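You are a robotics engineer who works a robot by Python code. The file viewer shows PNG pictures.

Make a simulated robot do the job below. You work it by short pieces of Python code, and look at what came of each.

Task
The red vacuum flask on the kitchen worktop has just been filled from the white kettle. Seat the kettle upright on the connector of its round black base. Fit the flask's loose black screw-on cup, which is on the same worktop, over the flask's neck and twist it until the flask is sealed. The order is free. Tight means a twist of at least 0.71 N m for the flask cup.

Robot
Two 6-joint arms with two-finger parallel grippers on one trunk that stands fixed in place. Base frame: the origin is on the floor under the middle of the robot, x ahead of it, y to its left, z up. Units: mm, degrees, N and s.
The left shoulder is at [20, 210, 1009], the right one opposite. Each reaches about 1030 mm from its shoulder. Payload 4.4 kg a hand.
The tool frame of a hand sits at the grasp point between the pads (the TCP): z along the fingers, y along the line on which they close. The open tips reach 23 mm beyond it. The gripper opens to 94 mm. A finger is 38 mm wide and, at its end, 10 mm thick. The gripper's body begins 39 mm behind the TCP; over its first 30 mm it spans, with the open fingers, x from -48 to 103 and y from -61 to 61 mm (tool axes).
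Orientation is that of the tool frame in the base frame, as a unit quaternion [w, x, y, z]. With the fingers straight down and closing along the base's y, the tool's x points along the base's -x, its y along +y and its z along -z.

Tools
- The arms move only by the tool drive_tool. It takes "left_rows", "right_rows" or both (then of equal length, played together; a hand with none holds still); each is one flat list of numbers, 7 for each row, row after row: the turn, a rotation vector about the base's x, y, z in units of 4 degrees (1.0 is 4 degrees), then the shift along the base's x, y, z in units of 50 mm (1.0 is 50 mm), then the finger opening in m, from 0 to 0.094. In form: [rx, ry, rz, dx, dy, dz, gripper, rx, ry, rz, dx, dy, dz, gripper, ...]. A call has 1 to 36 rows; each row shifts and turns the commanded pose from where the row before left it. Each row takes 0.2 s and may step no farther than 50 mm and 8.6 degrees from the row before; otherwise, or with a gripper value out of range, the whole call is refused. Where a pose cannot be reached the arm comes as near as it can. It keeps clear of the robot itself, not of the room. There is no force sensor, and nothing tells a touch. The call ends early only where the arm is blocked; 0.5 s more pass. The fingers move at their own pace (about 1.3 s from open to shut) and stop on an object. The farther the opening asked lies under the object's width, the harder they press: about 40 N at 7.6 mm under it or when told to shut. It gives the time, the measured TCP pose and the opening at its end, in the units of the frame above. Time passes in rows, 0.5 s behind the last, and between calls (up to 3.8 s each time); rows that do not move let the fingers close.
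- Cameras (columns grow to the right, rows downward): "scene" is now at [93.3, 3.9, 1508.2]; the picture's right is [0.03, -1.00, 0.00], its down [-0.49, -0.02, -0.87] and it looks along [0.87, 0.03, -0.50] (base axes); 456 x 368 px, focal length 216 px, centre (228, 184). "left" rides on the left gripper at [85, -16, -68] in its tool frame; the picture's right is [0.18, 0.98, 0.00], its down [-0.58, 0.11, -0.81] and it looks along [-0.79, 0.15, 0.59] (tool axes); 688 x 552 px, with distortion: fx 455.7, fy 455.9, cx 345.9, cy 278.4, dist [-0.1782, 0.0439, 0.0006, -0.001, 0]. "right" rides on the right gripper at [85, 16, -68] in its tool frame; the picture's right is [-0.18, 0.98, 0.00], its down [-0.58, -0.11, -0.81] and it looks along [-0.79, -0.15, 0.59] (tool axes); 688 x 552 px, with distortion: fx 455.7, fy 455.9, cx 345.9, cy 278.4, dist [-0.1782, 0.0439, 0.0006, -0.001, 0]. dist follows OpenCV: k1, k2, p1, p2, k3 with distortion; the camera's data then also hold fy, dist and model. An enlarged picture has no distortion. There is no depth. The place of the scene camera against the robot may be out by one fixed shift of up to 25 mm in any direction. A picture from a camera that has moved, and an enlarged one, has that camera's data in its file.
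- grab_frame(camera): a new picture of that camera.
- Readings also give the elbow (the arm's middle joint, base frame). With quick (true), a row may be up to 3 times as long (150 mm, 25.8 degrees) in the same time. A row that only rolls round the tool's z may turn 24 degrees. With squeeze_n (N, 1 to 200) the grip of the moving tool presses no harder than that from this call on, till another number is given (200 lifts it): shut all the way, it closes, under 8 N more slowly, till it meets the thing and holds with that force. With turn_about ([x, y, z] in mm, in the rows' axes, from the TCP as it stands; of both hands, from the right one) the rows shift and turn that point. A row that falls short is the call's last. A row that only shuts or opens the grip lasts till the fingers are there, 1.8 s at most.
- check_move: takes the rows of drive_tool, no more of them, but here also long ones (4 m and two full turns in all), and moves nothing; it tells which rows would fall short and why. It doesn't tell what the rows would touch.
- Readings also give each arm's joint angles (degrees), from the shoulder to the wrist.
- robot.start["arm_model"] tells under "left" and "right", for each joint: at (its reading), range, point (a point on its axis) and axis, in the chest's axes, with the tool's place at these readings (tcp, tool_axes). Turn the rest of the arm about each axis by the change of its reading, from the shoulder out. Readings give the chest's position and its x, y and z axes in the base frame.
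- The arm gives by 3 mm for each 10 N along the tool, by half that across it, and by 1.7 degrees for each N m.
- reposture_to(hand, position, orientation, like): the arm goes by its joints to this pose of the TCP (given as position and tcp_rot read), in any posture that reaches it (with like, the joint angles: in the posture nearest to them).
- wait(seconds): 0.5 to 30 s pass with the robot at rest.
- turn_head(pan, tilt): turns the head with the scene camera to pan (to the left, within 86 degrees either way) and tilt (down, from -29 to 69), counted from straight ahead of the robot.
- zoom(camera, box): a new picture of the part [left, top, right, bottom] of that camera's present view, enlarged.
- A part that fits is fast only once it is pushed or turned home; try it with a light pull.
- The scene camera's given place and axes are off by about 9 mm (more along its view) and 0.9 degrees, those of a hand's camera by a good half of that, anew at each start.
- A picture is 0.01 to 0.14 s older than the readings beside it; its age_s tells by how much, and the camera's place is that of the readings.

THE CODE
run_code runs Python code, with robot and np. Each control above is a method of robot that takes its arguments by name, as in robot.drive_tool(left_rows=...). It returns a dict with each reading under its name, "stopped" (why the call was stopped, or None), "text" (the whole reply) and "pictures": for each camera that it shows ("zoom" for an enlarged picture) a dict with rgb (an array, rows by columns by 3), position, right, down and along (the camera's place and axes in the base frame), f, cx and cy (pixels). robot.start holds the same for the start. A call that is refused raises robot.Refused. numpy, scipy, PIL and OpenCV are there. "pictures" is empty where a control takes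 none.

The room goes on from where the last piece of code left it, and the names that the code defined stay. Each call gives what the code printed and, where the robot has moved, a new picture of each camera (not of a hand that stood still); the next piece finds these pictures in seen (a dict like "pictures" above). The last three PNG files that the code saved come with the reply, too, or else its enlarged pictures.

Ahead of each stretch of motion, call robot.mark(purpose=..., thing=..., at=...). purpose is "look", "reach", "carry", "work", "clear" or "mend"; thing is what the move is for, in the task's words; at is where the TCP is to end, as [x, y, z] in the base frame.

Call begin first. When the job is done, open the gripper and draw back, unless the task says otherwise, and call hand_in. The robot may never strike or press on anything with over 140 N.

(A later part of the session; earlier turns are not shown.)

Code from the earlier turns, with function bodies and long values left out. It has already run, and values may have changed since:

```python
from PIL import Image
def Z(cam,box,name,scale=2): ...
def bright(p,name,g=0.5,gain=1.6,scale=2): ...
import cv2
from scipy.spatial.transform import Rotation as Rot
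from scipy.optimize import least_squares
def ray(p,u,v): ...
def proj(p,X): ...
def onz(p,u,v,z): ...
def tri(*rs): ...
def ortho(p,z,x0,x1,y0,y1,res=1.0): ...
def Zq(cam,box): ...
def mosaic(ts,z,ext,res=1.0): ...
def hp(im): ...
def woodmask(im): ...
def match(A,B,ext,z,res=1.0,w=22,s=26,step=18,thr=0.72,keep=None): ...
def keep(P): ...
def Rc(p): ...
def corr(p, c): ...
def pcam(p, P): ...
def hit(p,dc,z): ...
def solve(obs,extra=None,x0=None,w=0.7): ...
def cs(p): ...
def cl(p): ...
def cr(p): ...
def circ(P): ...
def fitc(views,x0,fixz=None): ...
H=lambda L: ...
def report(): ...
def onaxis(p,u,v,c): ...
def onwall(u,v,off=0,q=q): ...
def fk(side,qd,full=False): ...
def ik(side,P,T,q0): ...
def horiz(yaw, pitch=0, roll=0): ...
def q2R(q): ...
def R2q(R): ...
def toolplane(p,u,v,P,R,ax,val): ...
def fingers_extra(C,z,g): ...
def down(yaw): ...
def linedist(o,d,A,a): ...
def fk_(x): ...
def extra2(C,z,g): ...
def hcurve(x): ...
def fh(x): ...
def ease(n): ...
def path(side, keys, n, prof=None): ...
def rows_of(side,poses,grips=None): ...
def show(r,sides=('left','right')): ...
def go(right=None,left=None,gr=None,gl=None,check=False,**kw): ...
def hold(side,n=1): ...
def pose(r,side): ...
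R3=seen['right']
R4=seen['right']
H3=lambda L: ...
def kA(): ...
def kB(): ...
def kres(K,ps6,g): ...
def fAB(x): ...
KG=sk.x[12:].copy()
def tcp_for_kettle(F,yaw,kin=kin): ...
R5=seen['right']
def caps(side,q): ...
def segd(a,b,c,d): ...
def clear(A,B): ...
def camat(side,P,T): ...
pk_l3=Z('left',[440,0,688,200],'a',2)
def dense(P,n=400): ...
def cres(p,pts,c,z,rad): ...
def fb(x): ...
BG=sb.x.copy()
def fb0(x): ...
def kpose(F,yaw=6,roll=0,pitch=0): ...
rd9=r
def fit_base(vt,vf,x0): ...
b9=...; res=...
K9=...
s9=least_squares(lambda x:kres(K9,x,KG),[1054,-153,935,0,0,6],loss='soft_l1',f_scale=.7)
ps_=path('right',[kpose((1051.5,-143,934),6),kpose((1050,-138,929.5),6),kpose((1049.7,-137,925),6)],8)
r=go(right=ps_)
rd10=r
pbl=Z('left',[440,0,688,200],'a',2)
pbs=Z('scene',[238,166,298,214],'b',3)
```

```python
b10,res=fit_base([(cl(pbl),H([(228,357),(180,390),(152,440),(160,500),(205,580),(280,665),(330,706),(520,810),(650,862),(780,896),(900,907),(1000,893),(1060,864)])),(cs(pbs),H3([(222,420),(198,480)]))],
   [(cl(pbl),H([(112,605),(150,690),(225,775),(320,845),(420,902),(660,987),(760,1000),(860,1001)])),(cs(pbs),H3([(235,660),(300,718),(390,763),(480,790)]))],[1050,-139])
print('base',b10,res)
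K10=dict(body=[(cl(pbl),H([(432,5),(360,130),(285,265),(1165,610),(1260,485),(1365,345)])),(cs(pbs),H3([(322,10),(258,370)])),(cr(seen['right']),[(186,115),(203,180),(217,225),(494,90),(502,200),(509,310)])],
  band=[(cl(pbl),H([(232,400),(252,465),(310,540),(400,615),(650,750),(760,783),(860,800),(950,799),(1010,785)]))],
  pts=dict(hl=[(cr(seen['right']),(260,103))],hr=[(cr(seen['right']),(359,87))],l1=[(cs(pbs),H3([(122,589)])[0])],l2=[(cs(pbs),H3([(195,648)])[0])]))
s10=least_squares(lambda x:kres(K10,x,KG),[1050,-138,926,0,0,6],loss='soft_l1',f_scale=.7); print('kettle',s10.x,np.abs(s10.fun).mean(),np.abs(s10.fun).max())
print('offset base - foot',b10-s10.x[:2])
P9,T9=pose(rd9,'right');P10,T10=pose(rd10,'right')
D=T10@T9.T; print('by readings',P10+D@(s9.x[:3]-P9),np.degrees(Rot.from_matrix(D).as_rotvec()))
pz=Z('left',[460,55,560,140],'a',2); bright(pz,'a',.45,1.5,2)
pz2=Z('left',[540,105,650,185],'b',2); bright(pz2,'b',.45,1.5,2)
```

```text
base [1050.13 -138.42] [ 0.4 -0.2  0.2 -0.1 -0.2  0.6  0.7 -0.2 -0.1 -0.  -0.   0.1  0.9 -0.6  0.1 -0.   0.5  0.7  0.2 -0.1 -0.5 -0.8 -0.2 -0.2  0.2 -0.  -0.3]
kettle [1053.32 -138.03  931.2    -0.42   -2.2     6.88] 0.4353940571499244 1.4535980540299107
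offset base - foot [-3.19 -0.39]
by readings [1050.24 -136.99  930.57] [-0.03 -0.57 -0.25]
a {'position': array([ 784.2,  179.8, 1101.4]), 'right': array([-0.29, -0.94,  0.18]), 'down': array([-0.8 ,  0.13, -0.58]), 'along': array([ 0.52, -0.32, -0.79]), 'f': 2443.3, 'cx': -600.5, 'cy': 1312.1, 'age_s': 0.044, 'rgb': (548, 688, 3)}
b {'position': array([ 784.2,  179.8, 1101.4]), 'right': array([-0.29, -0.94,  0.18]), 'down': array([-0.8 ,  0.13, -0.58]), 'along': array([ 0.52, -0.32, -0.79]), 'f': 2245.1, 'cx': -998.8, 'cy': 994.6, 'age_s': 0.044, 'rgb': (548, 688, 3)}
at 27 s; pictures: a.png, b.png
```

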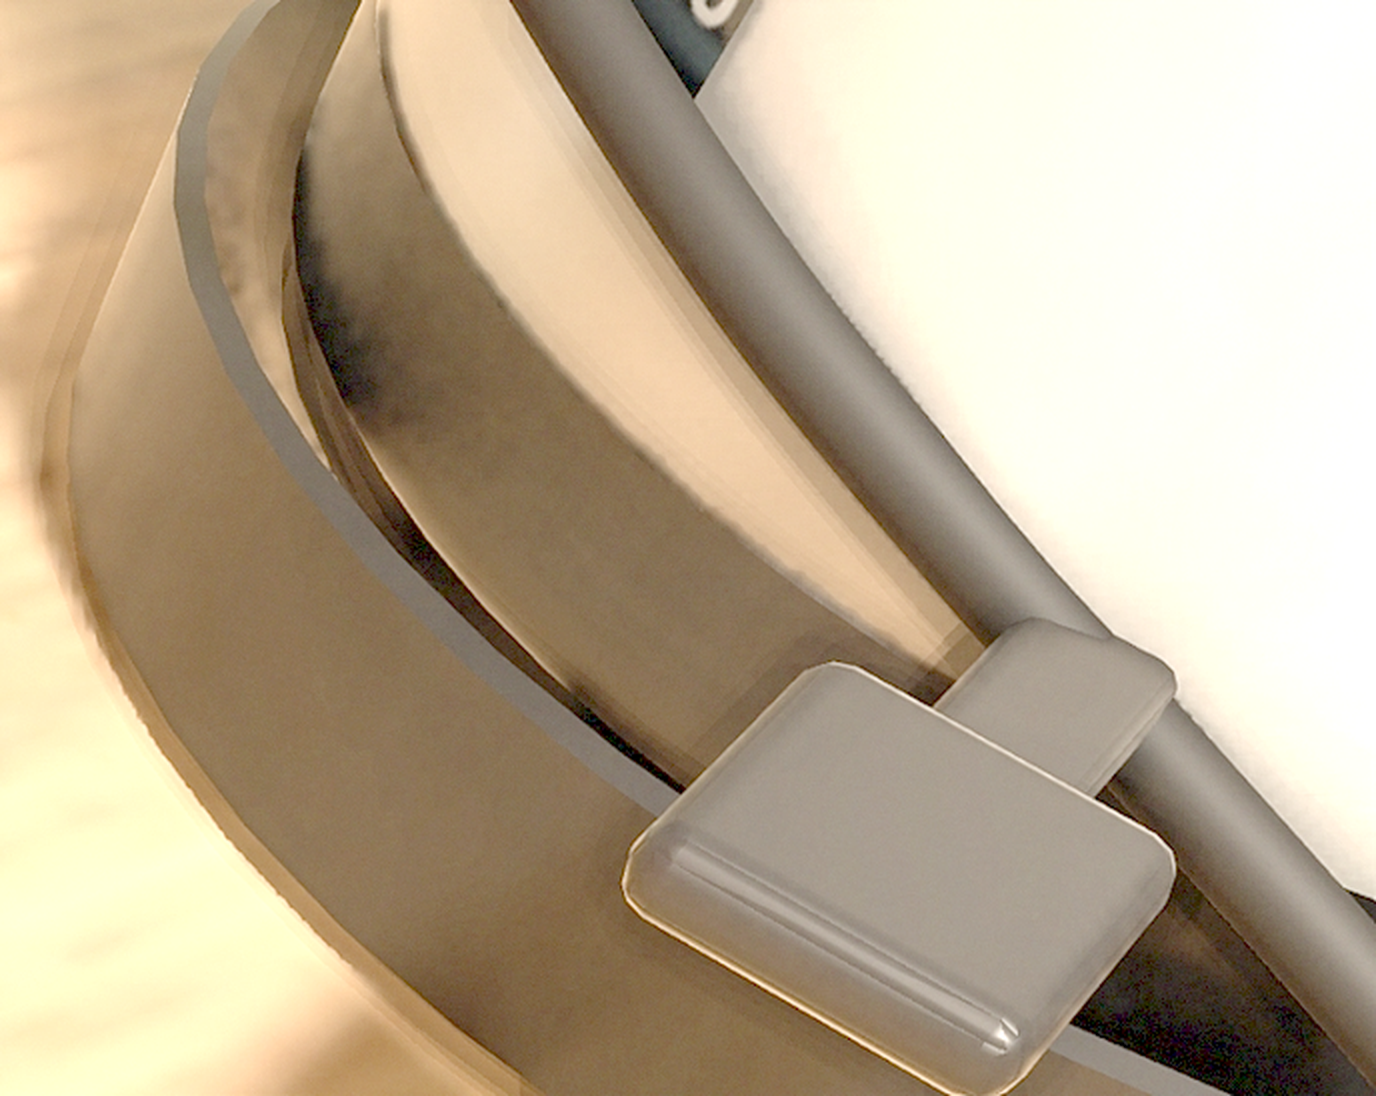

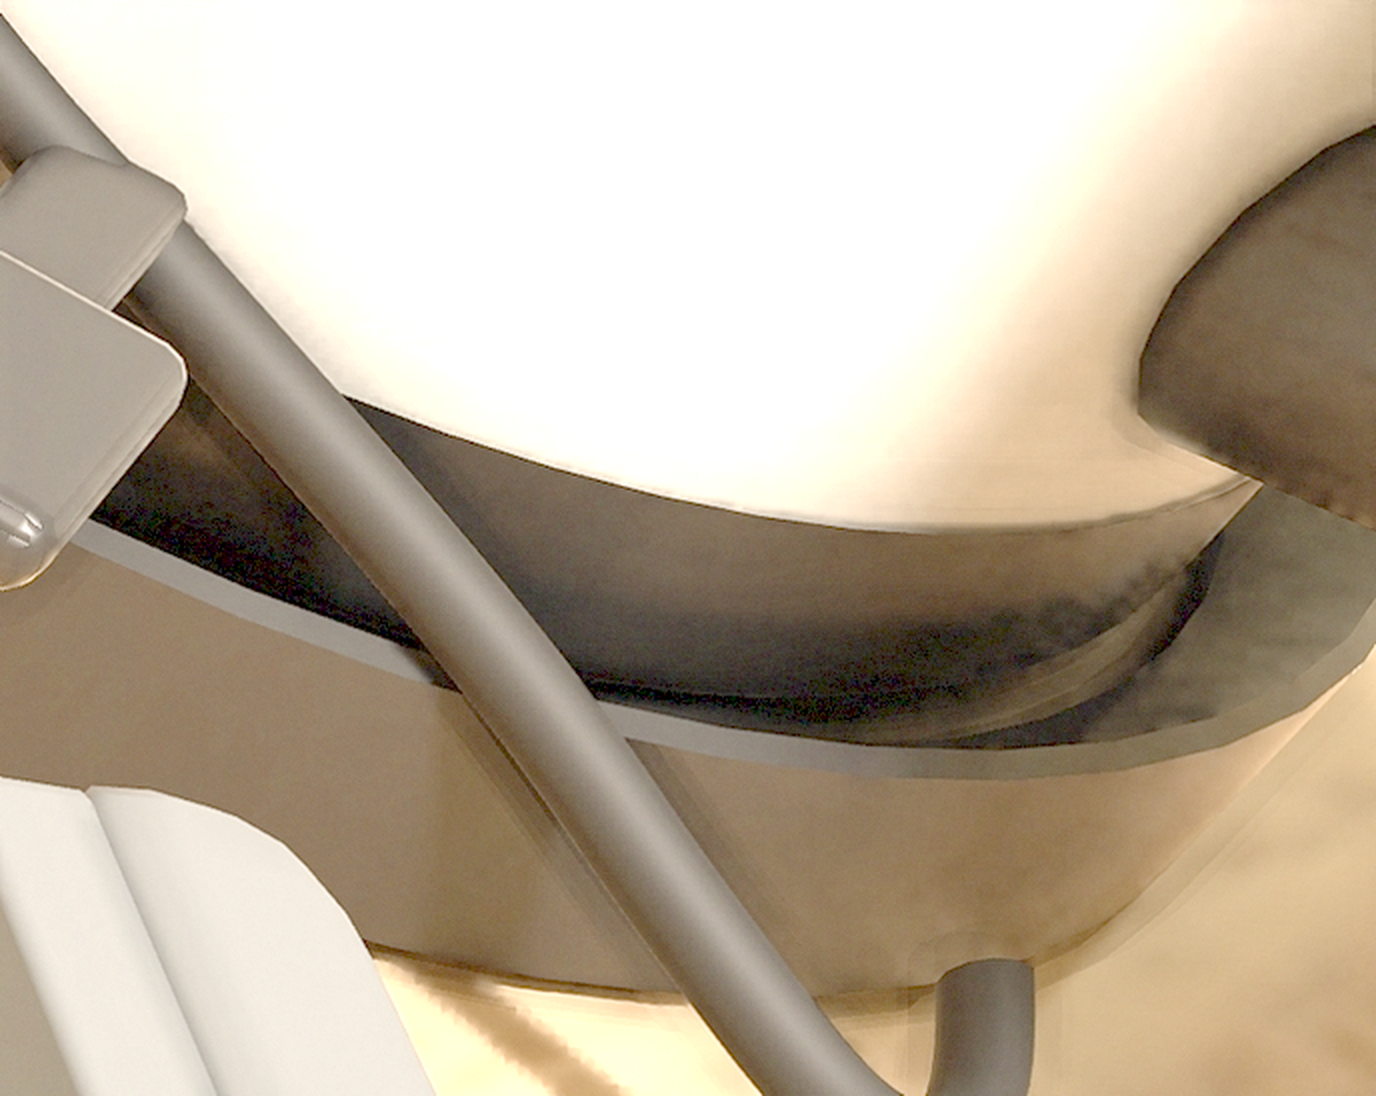

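```python
vt=[(cl(pz),H([(255,0),(190,95),(175,200),(200,310),(255,420),(330,520),(420,620),(520,710),(650,815)])),(cl(pz2),H([(80,548),(250,618),(420,678),(640,742),(800,768),(950,778),(1100,768),(1250,735),(1370,660)]))]
vf=[(cl(pz),H([(72,540),(105,660),(170,775),(260,880),(380,985)])),(cl(pz2),H([(400,950),(600,990),(850,995),(1080,945)]))]
b10b,res=fit_base(vt,vf,[1050,-139]); print(b10b,res)
for nm,pts in dict(top=H([(1222,540),(1205,595),(1160,660),(1090,712),(1030,740)]),bot=H([(1185,575),(1170,630),(1100,685),(1000,725),(900,740)])).items():
    for z in (924,926,928): print(nm,z,[round(float(np.hypot(*(onz(cl(pz2),u,v,z)[:2]-b10b))),1) for u,v in pts])
K10b=dict(body=K10['body'],
  band=[(cl(pz),H([(380,40),(410,160),(480,280),(580,400),(700,510),(820,600),(930,665)])),(cl(pz2),H([(350,397),(500,450),(650,493),(800,523),(950,533),(1100,522),(1230,490)]))],
  foot=[(cl(pz),H([(300,260),(325,370),(375,470),(450,580),(540,680),(680,790)])),(cl(pz2),H([(600,680),(750,697),(880,695),(1000,665),(1120,610)]))],pts=K10['pts'])
s10=least_squares(lambda x:kres(K10b,x,KG),[1050,-138,926,0,0,6],loss='soft_l1',f_scale=.7); print('kettle',s10.x,np.round(s10.fun,1))
pks=Z('scene',[232,135,300,205],'a',3)
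```

```text
[1049.68 -138.27] [ 0.8  0.4  0.1 -0.1 -0.1 -0.3 -0.2 -0.3 -0.1 -0.1 -0.4 -0.4 -0.1 -0.2 -0.2 -0.2  0.5  1.5  0.1  0.7  0.9  0.6  0.  -0.9 -0.6 -0.4  1.2]
top 924 [82.6, 81.3, 79.9, 78.9, 78.5]
top 926 [80.9, 80.3, 79.7, 79.5, 79.7]
top 928 [79.6, 79.5, 79.8, 80.4, 81.0]
bot 924 [79.6, 79.5, 77.8, 76.4, 75.2]
bot 926 [78.4, 79.0, 78.1, 77.6, 77.0]
bot 928 [77.6, 78.8, 78.8, 79.0, 79.1]
kettle [1052.84 -137.89  931.2    -0.39   -1.91    6.95] [ 0.3  0.5  0.4  0.7  0.3 -0.1 -0.5 -0.6 -0.9 -0.1 -0.  -0.4 -1.3 -0.1  0.1  0.4  0.6  0.9  1.2  0.7  0.2  0.2  0.3 -0.1  0.5 -0.4 -0.3 -0.4 -0.4 -0.5 -0.7
 -1.1 -0.6 -0.7 -0.6 -0.5 -0.6 -0.6  0.2 -0.5  1.  -0.2  0.1  1.3  0.8  0.3  0.8  0.3 -0.   0.2 -0. ]
a {'position': array([  93.4,    3.8, 1508.1]), 'right': array([ 0.03, -1.  ,  0.  ]), 'down': array([-0.49, -0.02, -0.87]), 'along': array([ 0.87,  0.03, -0.5 ]), 'f': 1135.8, 'cx': 28.2, 'cy': 257.6, 'age_s': 0.028, 'rgb': (368, 456, 3)}
at 27 s; pictures: a.png
```

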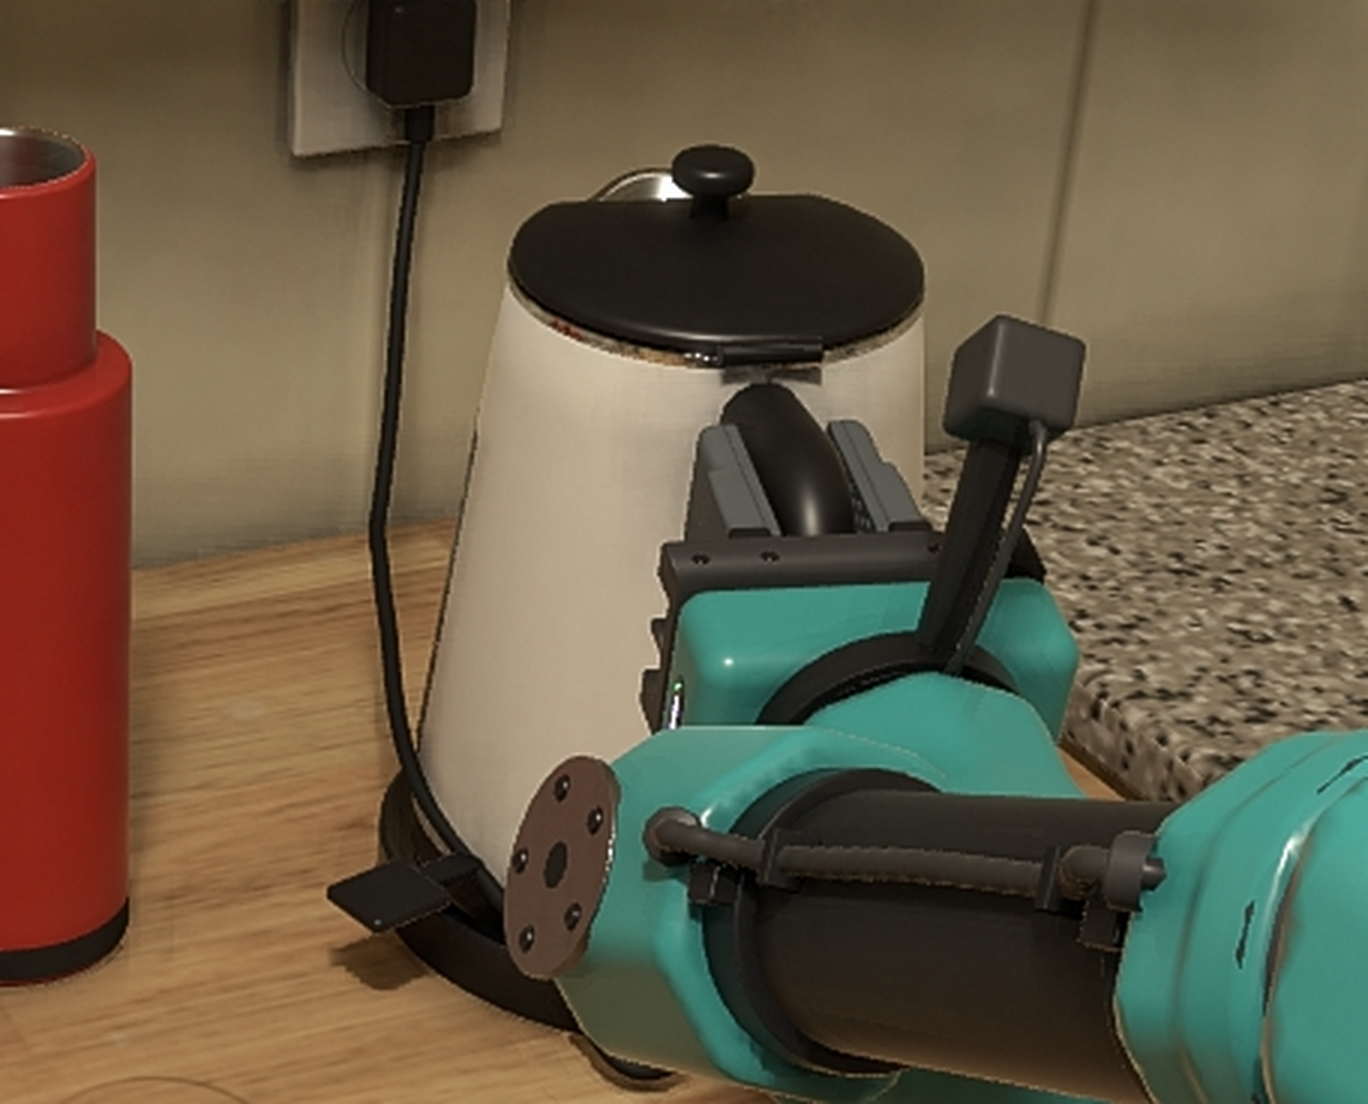

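```python
R10=seen['right']
def shift(A,B,box):
    g=lambda p:cv2.cvtColor(p['rgb'],cv2.COLOR_RGB2GRAY).astype(np.float32)
    a=g(A)[box[1]:box[3],box[0]:box[2]]; b=g(B)[box[1]-20:box[3]+20,box[0]-20:box[2]+20]
    r=cv2.matchTemplate(b,a,cv2.TM_CCOEFF_NORMED);_,mx,_,(x,y)=cv2.minMaxLoc(r)
    dx=0.5*(r[y,x-1]-r[y,x+1])/(r[y,x-1]-2*mx+r[y,x+1]); dy=0.5*(r[y-1,x]-r[y+1,x])/(r[y-1,x]-2*mx+r[y+1,x])
    return round(float(x-20+dx),2),round(float(y-20+dy),2),round(mx,2)
for nm,box in dict(hinge=(250,70,370,135),lidL=(180,60,260,125),lidR=(400,25,470,100),finger=(375,150,430,260)).items():
    print(nm,'R3->R4',shift(R3,R4,box),'R4->R5',shift(R4,R5,box),'R5->R10',shift(R5,R10,box))
pzr=Z('right',[470,270,560,370],'a',1); bright(pzr,'a',.45,1.4,1.5)
print(rd9['text']); print(rd10['text'])
```

```text
hinge R3->R4 (4.38, 12.38, 0.86) R4->R5 (0.77, 1.2, 0.92) R5->R10 (0.53, 0.33, 0.99)
lidL R3->R4 (6.15, 15.23, 0.96) R4->R5 (0.96, 0.97, 0.97) R5->R10 (-0.19, 0.25, 0.99)
lidR R3->R4 (7.61, 13.83, 0.98) R4->R5 (-1.88, 2.06, 0.98) R5->R10 (0.33, 0.1, 1.0)
finger R3->R4 (0.16, -0.76, 0.97) R4->R5 (-0.13, 0.94, 0.94) R5->R10 (-0.12, 0.31, 0.99)
a {'position': array([ 870.4, -174. , 1163.1]), 'right': array([ 0.14, -0.97, -0.18]), 'down': array([-0.71,  0.03, -0.7 ]), 'along': array([ 0.69,  0.23, -0.69]), 'f': 2377.6, 'cx': -572.1, 'cy': 46.1, 'age_s': 0.053, 'rgb': (548, 688, 3)}
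time: 25.0
left_position: [845.3, 144.1, 1015.8]
left_tcp_rot: [0.104, 0.7, -0.105, 0.699]
left_opening: 94.2
left_joint angles: [-7.4, 50.5, 0.0, 92.8, -11.6, -48.0, 167.7]
left_elbow: [405.8, 253.4, 1273.7]
right_position: [954.5, -164.5, 1095.7]
right_tcp_rot: [-0.044, 0.65, 0.038, 0.758]
right_opening: 23.9
right_joint angles: [-8.7, 58.7, 0.0, 63.0, -0.7, -37.7, 160.5]
right_elbow: [438.1, -222.2, 1227.8]
right joints allow a turn about the tool's z of: [10.0, -330.0]
chest position: [0.8, 0.2, 1008.7]
chest axes: [[1.0, 0.0, -0.0003], [0.0, 1.0, 0.0001], [0.0003, -0.0001, 1.0]]
head pan, tilt: [1.8, 29.7]
time: 26.8
left_position: [844.9, 143.5, 1015.4]
left_tcp_rot: [0.105, 0.7, -0.105, 0.699]
left_opening: 94.2
left_joint angles: [-7.4, 50.5, 0.0, 92.8, -11.6, -48.0, 167.7]
left_elbow: [405.8, 253.4, 1273.7]
right_position: [949.3, -148.3, 1089.8]
right_tcp_rot: [-0.042, 0.646, 0.037, 0.761]
right_opening: 23.9
right_joint angles: [-9.6, 59.2, 0.0, 63.9, 0.7, -39.5, 159.2]
right_elbow: [437.0, -210.4, 1222.0]
right joints allow a turn about the tool's z of: [10.0, -330.0]
chest position: [0.6, 0.2, 1008.7]
chest axes: [[1.0, -0.0001, -0.0001], [0.0001, 1.0, 0.0], [0.0001, 0.0, 1.0]]
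head pan, tilt: [1.8, 29.7]
at 27 s; pictures: a.png
```

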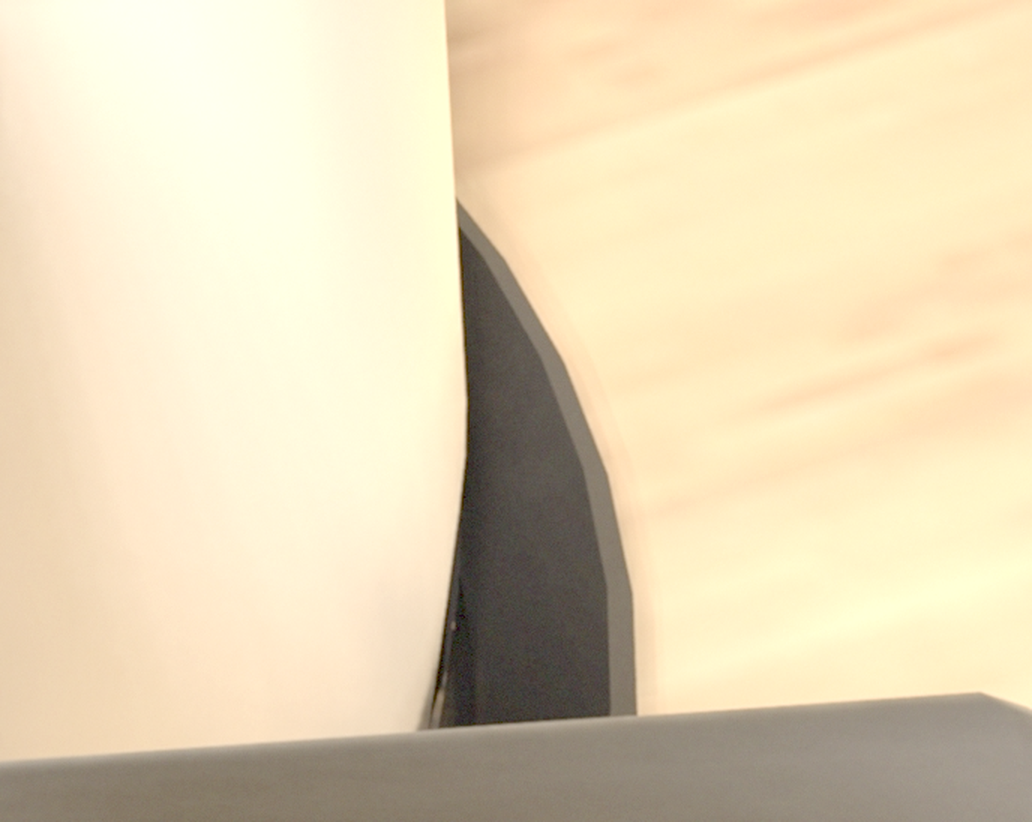

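```python
ps_=path('right',[kpose((1045.7,-137.5,925),6,0,0.4)],4)
robot.mark(purpose='carry',thing='white kettle',at=[float(a) for a in ps_[-1][0]])
r=go(right=ps_); rd11=r
P11,T11=pose(rd11,'right');D=T11@T9.T; print('by readings',P11+D@(s9.x[:3]-P9),np.degrees(Rot.from_matrix(D).as_rotvec()),r['chest position'],r['chest axes'][0])
pz=Z('left',[460,55,560,140],'a',2); bright(pz,'a',.45,1.5,2)
pz2=Z('left',[540,105,650,185],'b',2); bright(pz2,'b',.45,1.5,2)
```

```text
t 28.1 stopped None
right [ 949.  -148.5 1089.7] dP [ 1.12 -0.72  2.74] dR [ 0.06 -1.45  0.05] open 23.9 [-9.6, 59.1, 0.0, 64.4, 0.3, -40.2, 159.5]
by readings [1050.42 -137.53  930.75] [-0.09 -0.74 -0.33] [0.6, 0.1, 1008.7] [1.0, 0.0, -0.0001]
a {'position': array([ 784.2,  179.8, 1101.4]), 'right': array([-0.29, -0.94,  0.18]), 'down': array([-0.8 ,  0.13, -0.58]), 'along': array([ 0.52, -0.32, -0.79]), 'f': 2443.3, 'cx': -600.5, 'cy': 1312.1, 'age_s': 0.028, 'rgb': (548, 688, 3)}
b {'position': array([ 784.2,  179.8, 1101.4]), 'right': array([-0.29, -0.94,  0.18]), 'down': array([-0.8 ,  0.13, -0.58]), 'along': array([ 0.52, -0.32, -0.79]), 'f': 2245.1, 'cx': -998.8, 'cy': 994.6, 'age_s': 0.028, 'rgb': (548, 688, 3)}
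at 28 s; pictures: scene, a.png, b.png
```

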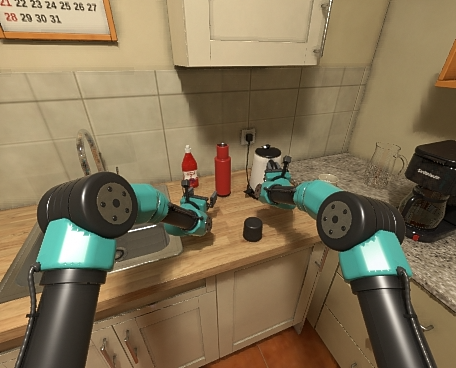

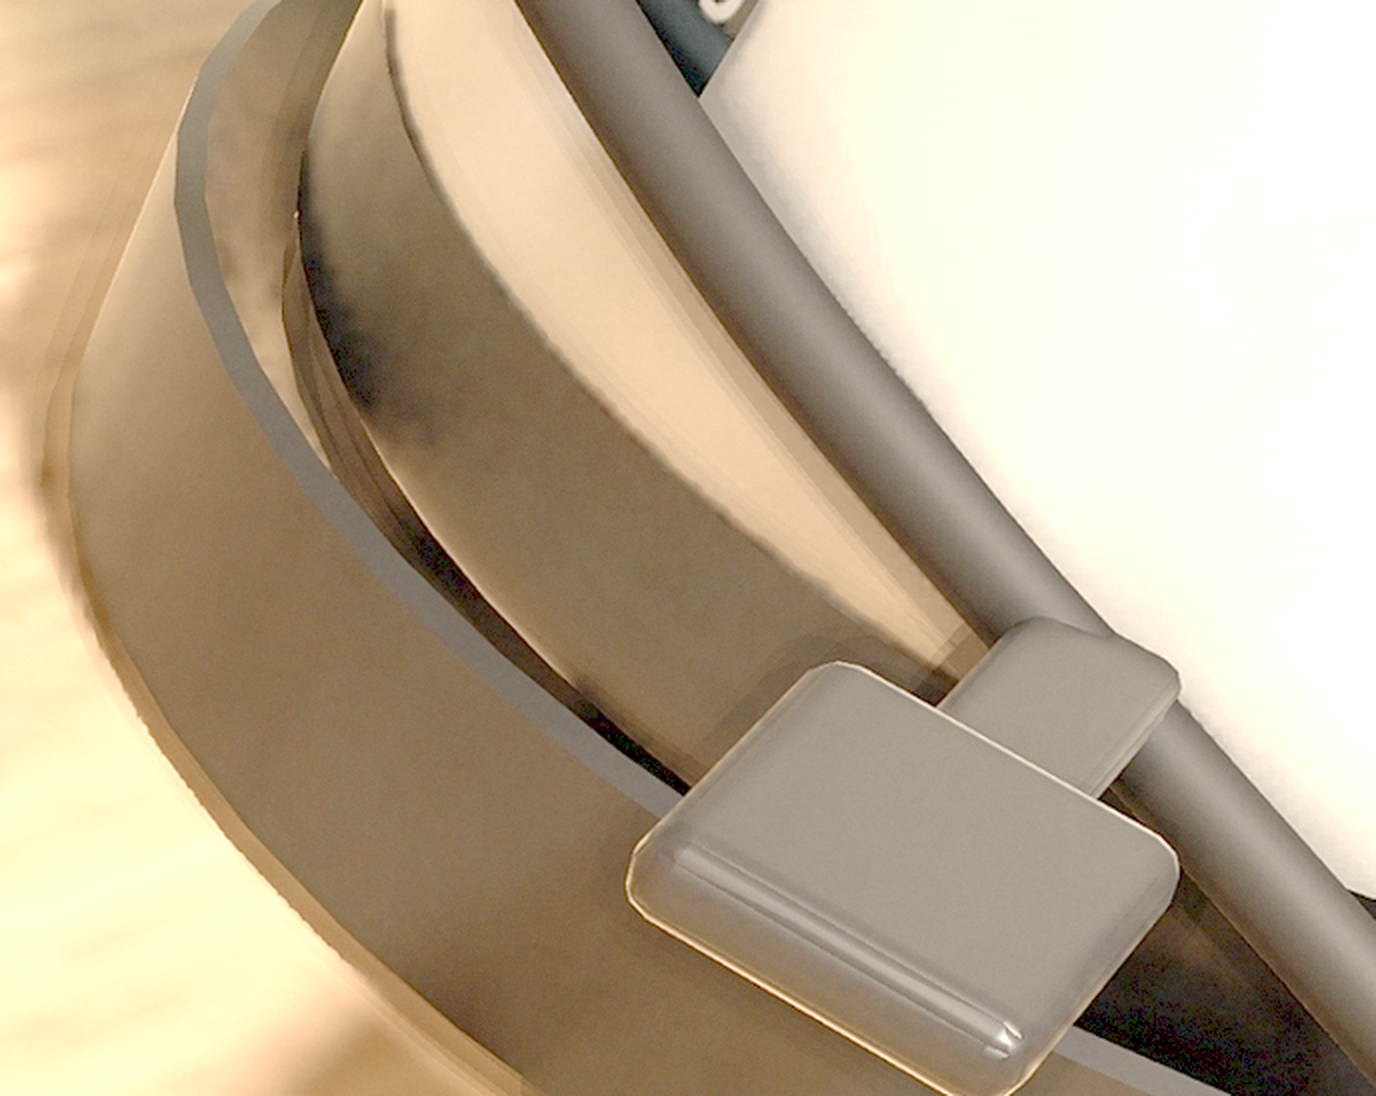

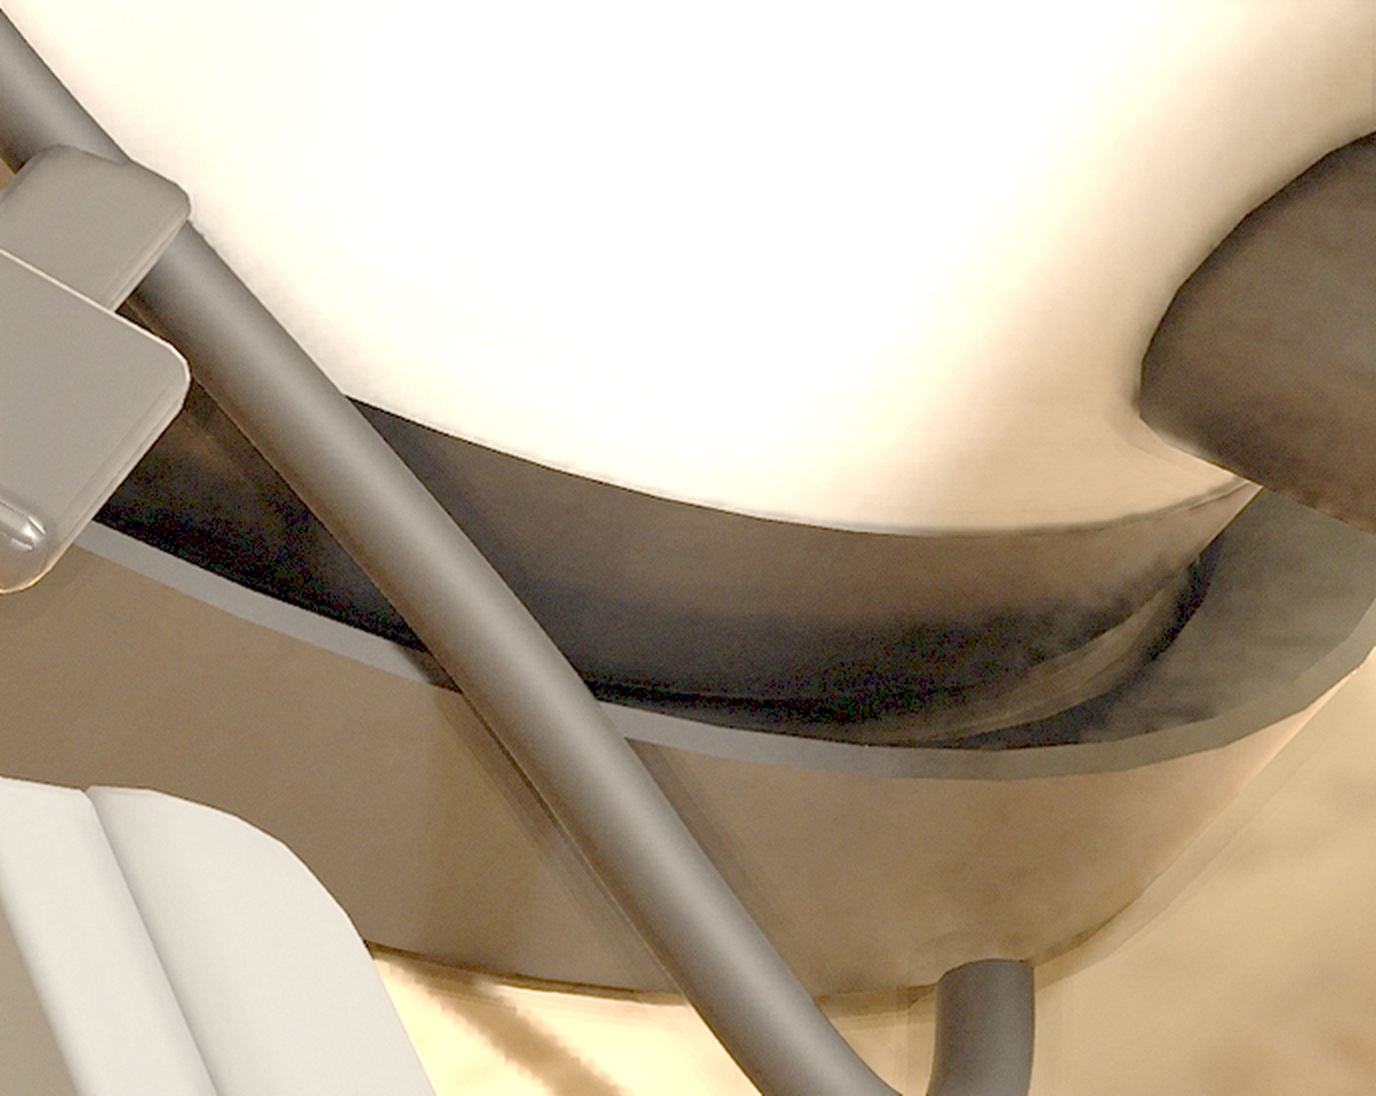

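```python
H15=lambda L:[(u/1.5-.17,v/1.5-.17) for u,v in L]
rimr=H15([(457,200),(500,255),(563,362),(608,475),(632,590),(636,712)])
print('rim r',np.round(cres(cr(pzr),rimr,np.array([1049.7,-138.3]),BG[3],BG[2]),1))
Kr=dict(body=[(cr(pzr),H15([(445,0),(456,200),(465,370)]))],band=[(cr(pzr),H15([(458,540),(440,660),(420,728)]))])
for ps6 in [s10.x,[1050.3,-137.3,930.6,0,-.85,6.3]]: print('kettle r',np.round(kres(Kr,np.array(ps6),KG),1))
def ring(c,z,rad,ps6=None,n=240):
    a=np.linspace(0,2*np.pi,n); X=np.stack([rad*np.cos(a),rad*np.sin(a),np.full(n,z)],1)
    if ps6 is None: return X+np.r_[c,0]
    return X@Rot.from_rotvec(np.radians(ps6[3:])).as_matrix().T+ps6[:3]
def overlay(p,rings,name,scale=2,g=.45,gain=1.5):
    a=(np.clip((p['rgb']/255.)**g*gain,0,1)*255).astype(np.uint8); a=cv2.resize(a,None,fx=scale,fy=scale,interpolation=cv2.INTER_CUBIC)
    for X,col in rings:
        for u,v in proj(p,X):
            if abs(u)<5000 and abs(v)<5000: cv2.circle(a,(int((u+.5)*scale),int((v+.5)*scale)),2,col,-1)
    Image.fromarray(a).save(name+'.png')
bc=np.array([1049.7,-138.3]); k6=np.array([1050.4,-137.5,930.7,-.1,-1,6.3])
rg=[(ring(bc,BG[3],BG[2]),(0,255,0)),(ring(bc,925.5,79.5),(0,200,255)),(ring(None,0,KG[3],k6),(255,0,0)),(ring(None,KG[4],KG[5],k6),(255,0,255))]
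overlay(cr(pzr),rg,'a',1.5)
pbl=Z('left',[450,40,670,200],'b',2); overlay(cl(pbl),rg,'b',2,.5,1.3)
```

```text
rim r [1.  1.3 1.6 1.9 2.1 2.1]
kettle r [-0.   0.4  0.8 -0.1 -0.   0. ]
kettle r [ 0.2  0.6  1.1  0.1 -0.2 -0.3]
b {'position': array([ 784.2,  179.8, 1101.4]), 'right': array([-0.29, -0.94,  0.18]), 'down': array([-0.8 ,  0.13, -0.58]), 'along': array([ 0.52, -0.32, -0.79]), 'f': 1150.2, 'cx': -267.1, 'cy': 725.3, 'age_s': 0.028, 'rgb': (548, 688, 3)}
at 28 s; pictures: a.png, b.png
```

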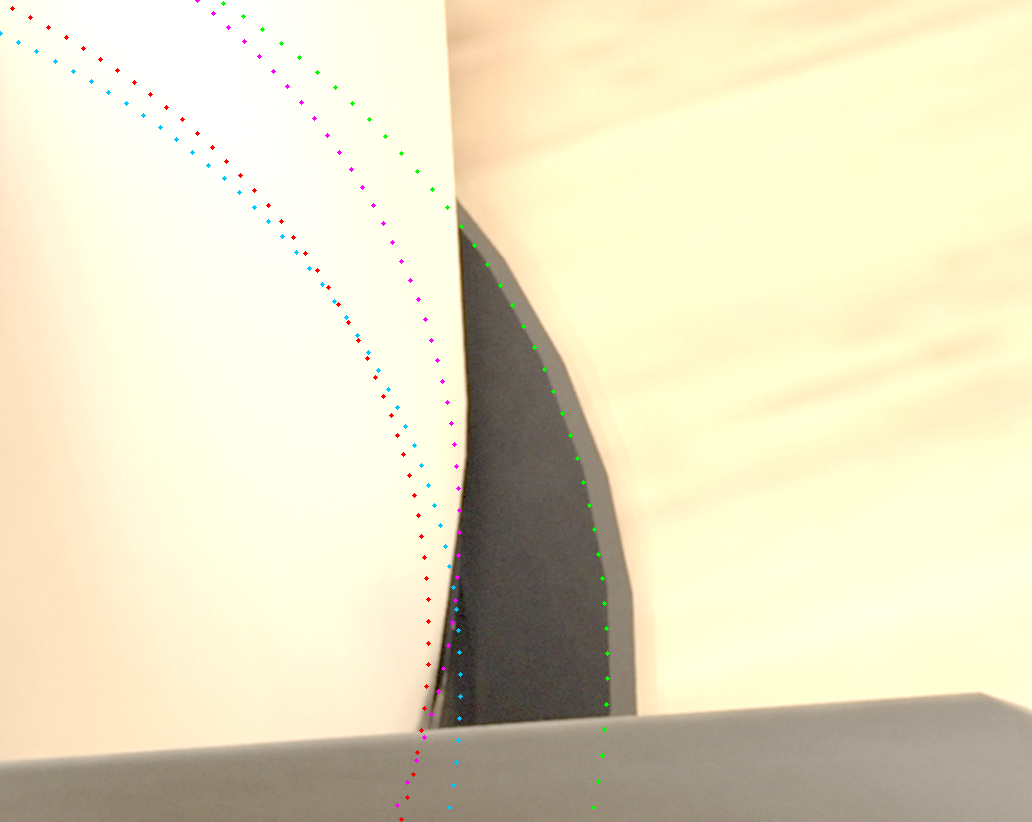

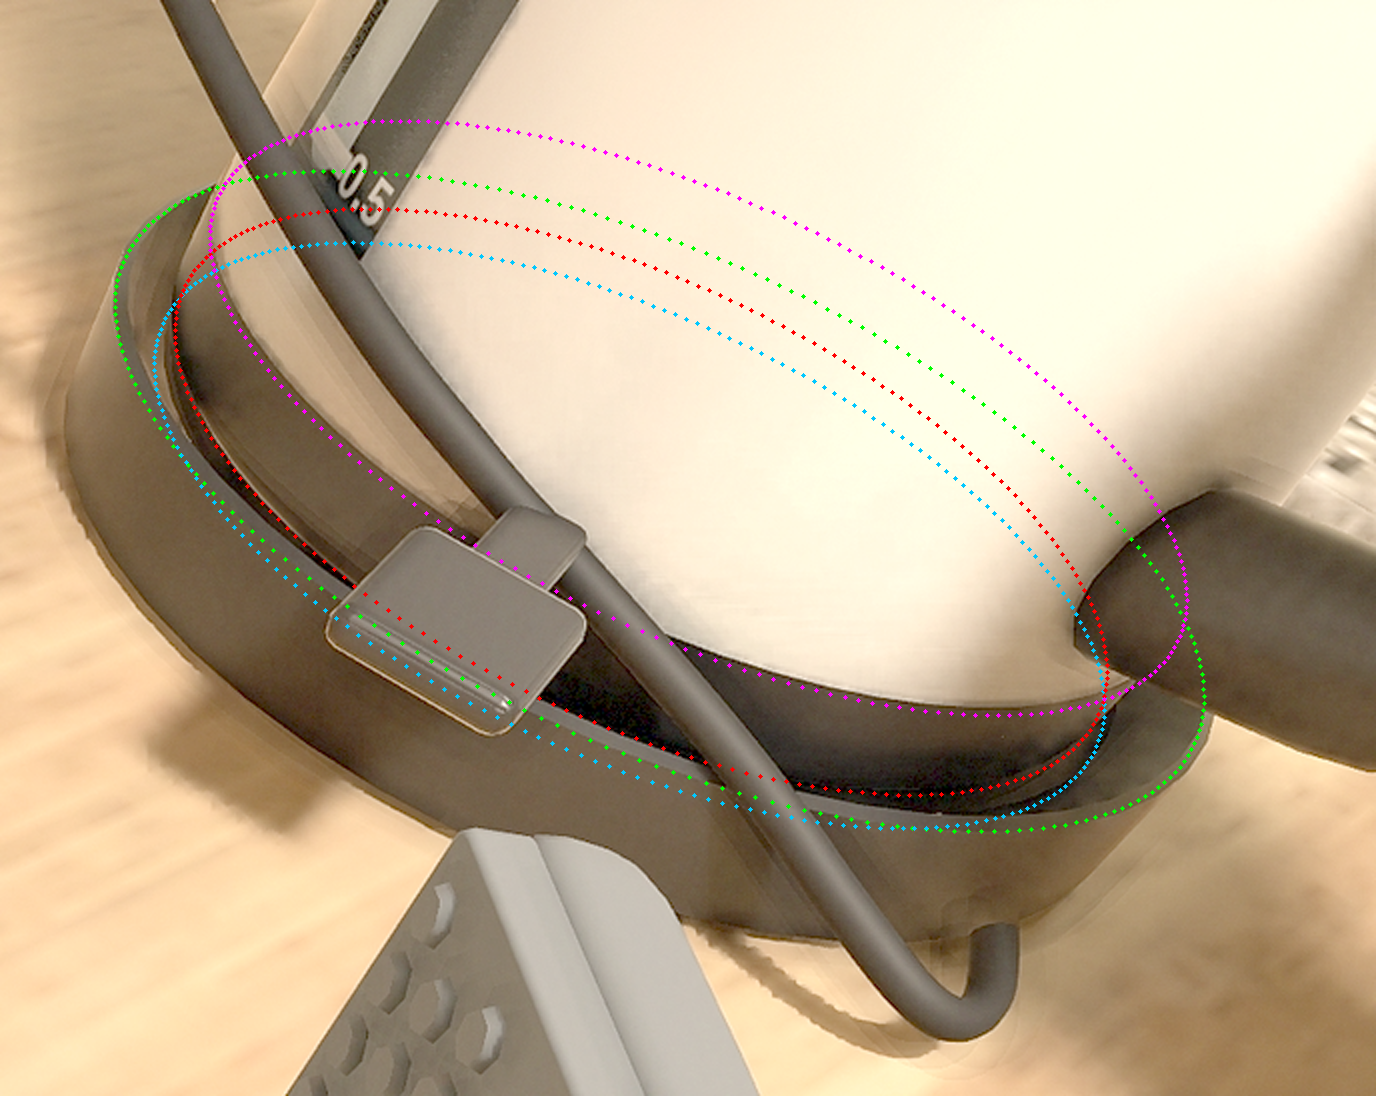

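```python
lo1=H([(296,235),(283,290),(285,345),(300,410),(330,475)]); lo2=H([(1222,540),(1205,595),(1160,660),(1090,712),(1030,740)])
vt=[(cl(pz),H([(255,0),(190,95),(175,200),(200,310),(255,420),(330,520),(420,620),(520,710),(650,815)])),(cl(pz2),H([(80,548),(250,618),(420,678),(640,742),(800,768),(950,778),(1100,768),(1250,735),(1370,660)]))]
def f(x):
    r=[]
    for p,pts in vt: r+=cres(p,pts,x[:2],BG[3],x[2])
    r+=cres(cl(pz),lo1,x[:2],x[3],x[4])+cres(cl(pz2),lo2,x[:2],x[3],x[4])
    return r
sx=least_squares(f,[1050,-139,89.4,926,79.5]); print(sx.x,np.round(sx.fun,1))
c0=pk_l3['rgb'][150:300,90:330]; c1=pk_l3['rgb'][320:470,400:640]
a=np.concatenate([c0,c1],0); a=(np.clip((a/255.)**.5*1.9,0,1)*255).astype(np.uint8)
Image.fromarray(a).resize((240*4,300*4),Image.LANCZOS).save('a.png')
```

```text
[1050.59 -140.21   90.68  926.29   79.64] [ 0.2  0.1  0.2  0.2  0.2  0.1  0.2  0.1  0.3  0.2 -0.1 -0.2  0.  -0.1 -0.3 -0.6 -0.4  0.  -0.5 -0.2 -0.1  0.  -0.1  0.3  0.  -0.   0.2  0.6]
at 28 s; pictures: a.png
```

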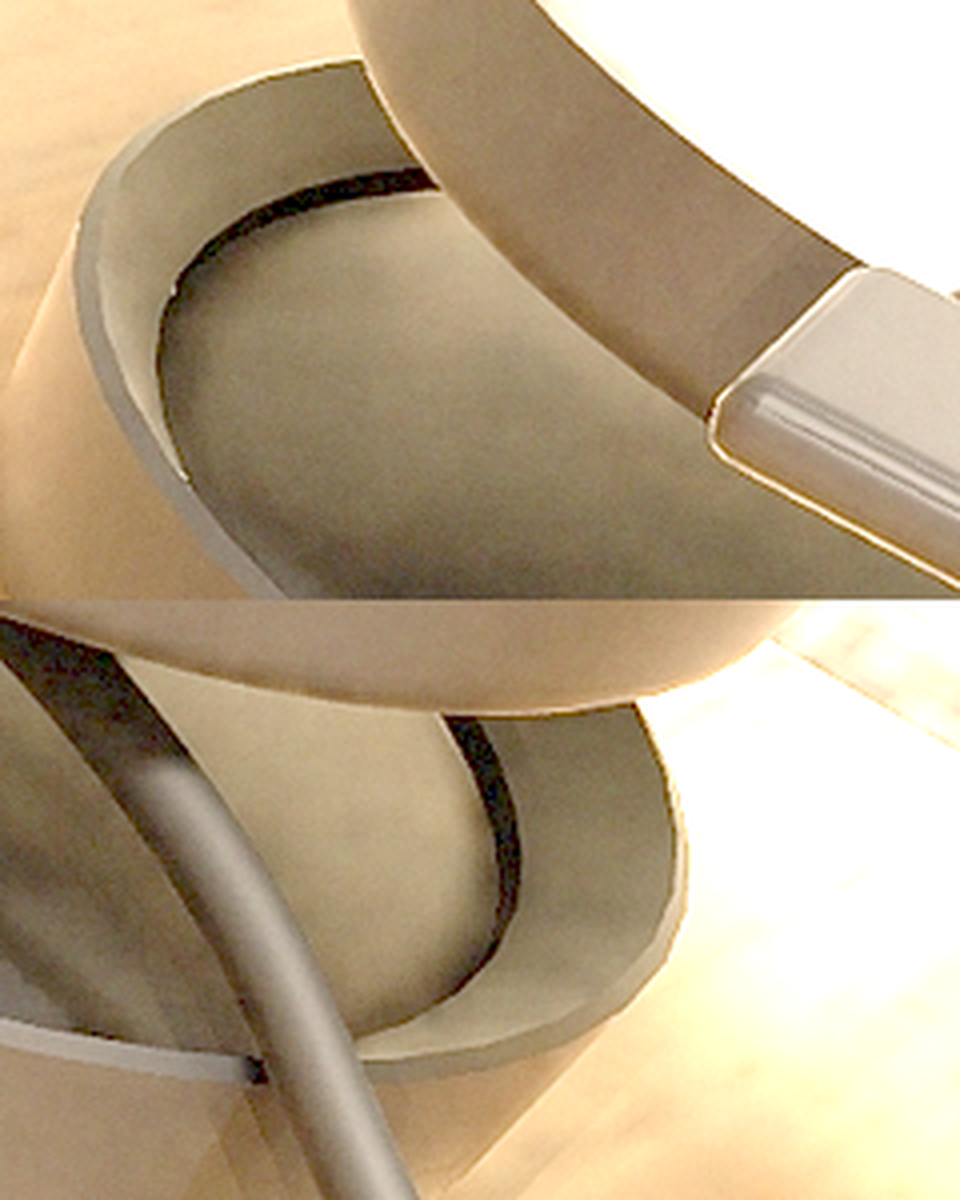

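```python
ps_=path('right',[kpose((1048,-141.3,929),6,0,0.2),kpose((1049,-141.3,924.5),6,0,0.2)],6)
robot.mark(purpose='carry',thing='white kettle',at=[float(a) for a in ps_[-1][0]])
r=go(right=ps_); rd12=r
P12,T12=pose(rd12,'right');D=T12@T9.T; print('by readings',P12+D@(s9.x[:3]-P9),np.degrees(Rot.from_matrix(D).as_rotvec()),r['chest position'],r['chest axes'][0])
pz=Z('left',[460,55,560,140],'a',2); bright(pz,'a',.45,1.5,2)
pz2=Z('left',[540,105,650,185],'b',2); bright(pz2,'b',.45,1.5,2)
pzr=Z('right',[470,270,560,370],'c',1); bright(pzr,'c',.45,1.4,1.5)
```

```text
t 29.4 stopped None
right [ 948.4 -152.  1089. ] dP [-2.21 -0.37  2.88] dR [ 0.29 -0.18  0.24] open 23.9 [-9.5, 58.8, 0.0, 64.2, 0.6, -38.8, 159.6]
by readings [1046.79 -140.01  928.23] [ 0.15  0.33 -0.15] [0.5, 0.2, 1008.7] [1.0, 0.0, 0.0]
a {'position': array([ 784.2,  179.8, 1101.4]), 'right': array([-0.29, -0.94,  0.18]), 'down': array([-0.8 ,  0.13, -0.58]), 'along': array([ 0.52, -0.32, -0.79]), 'f': 2443.3, 'cx': -600.5, 'cy': 1312.1, 'age_s': 0.028, 'rgb': (548, 688, 3)}
b {'position': array([ 784.2,  179.8, 1101.4]), 'right': array([-0.29, -0.94,  0.18]), 'down': array([-0.8 ,  0.13, -0.58]), 'along': array([ 0.52, -0.32, -0.79]), 'f': 2245.1, 'cx': -998.8, 'cy': 994.6, 'age_s': 0.028, 'rgb': (548, 688, 3)}
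c {'position': array([ 871.1, -177.9, 1163.9]), 'right': array([ 0.14, -0.97, -0.18]), 'down': array([-0.72,  0.03, -0.69]), 'along': array([ 0.68,  0.23, -0.7 ]), 'f': 2377.6, 'cx': -572.1, 'cy': 46.1, 'age_s': 0.037, 'rgb': (548, 688, 3)}
at 29 s; pictures: scene, a.png, b.png, c.png
```

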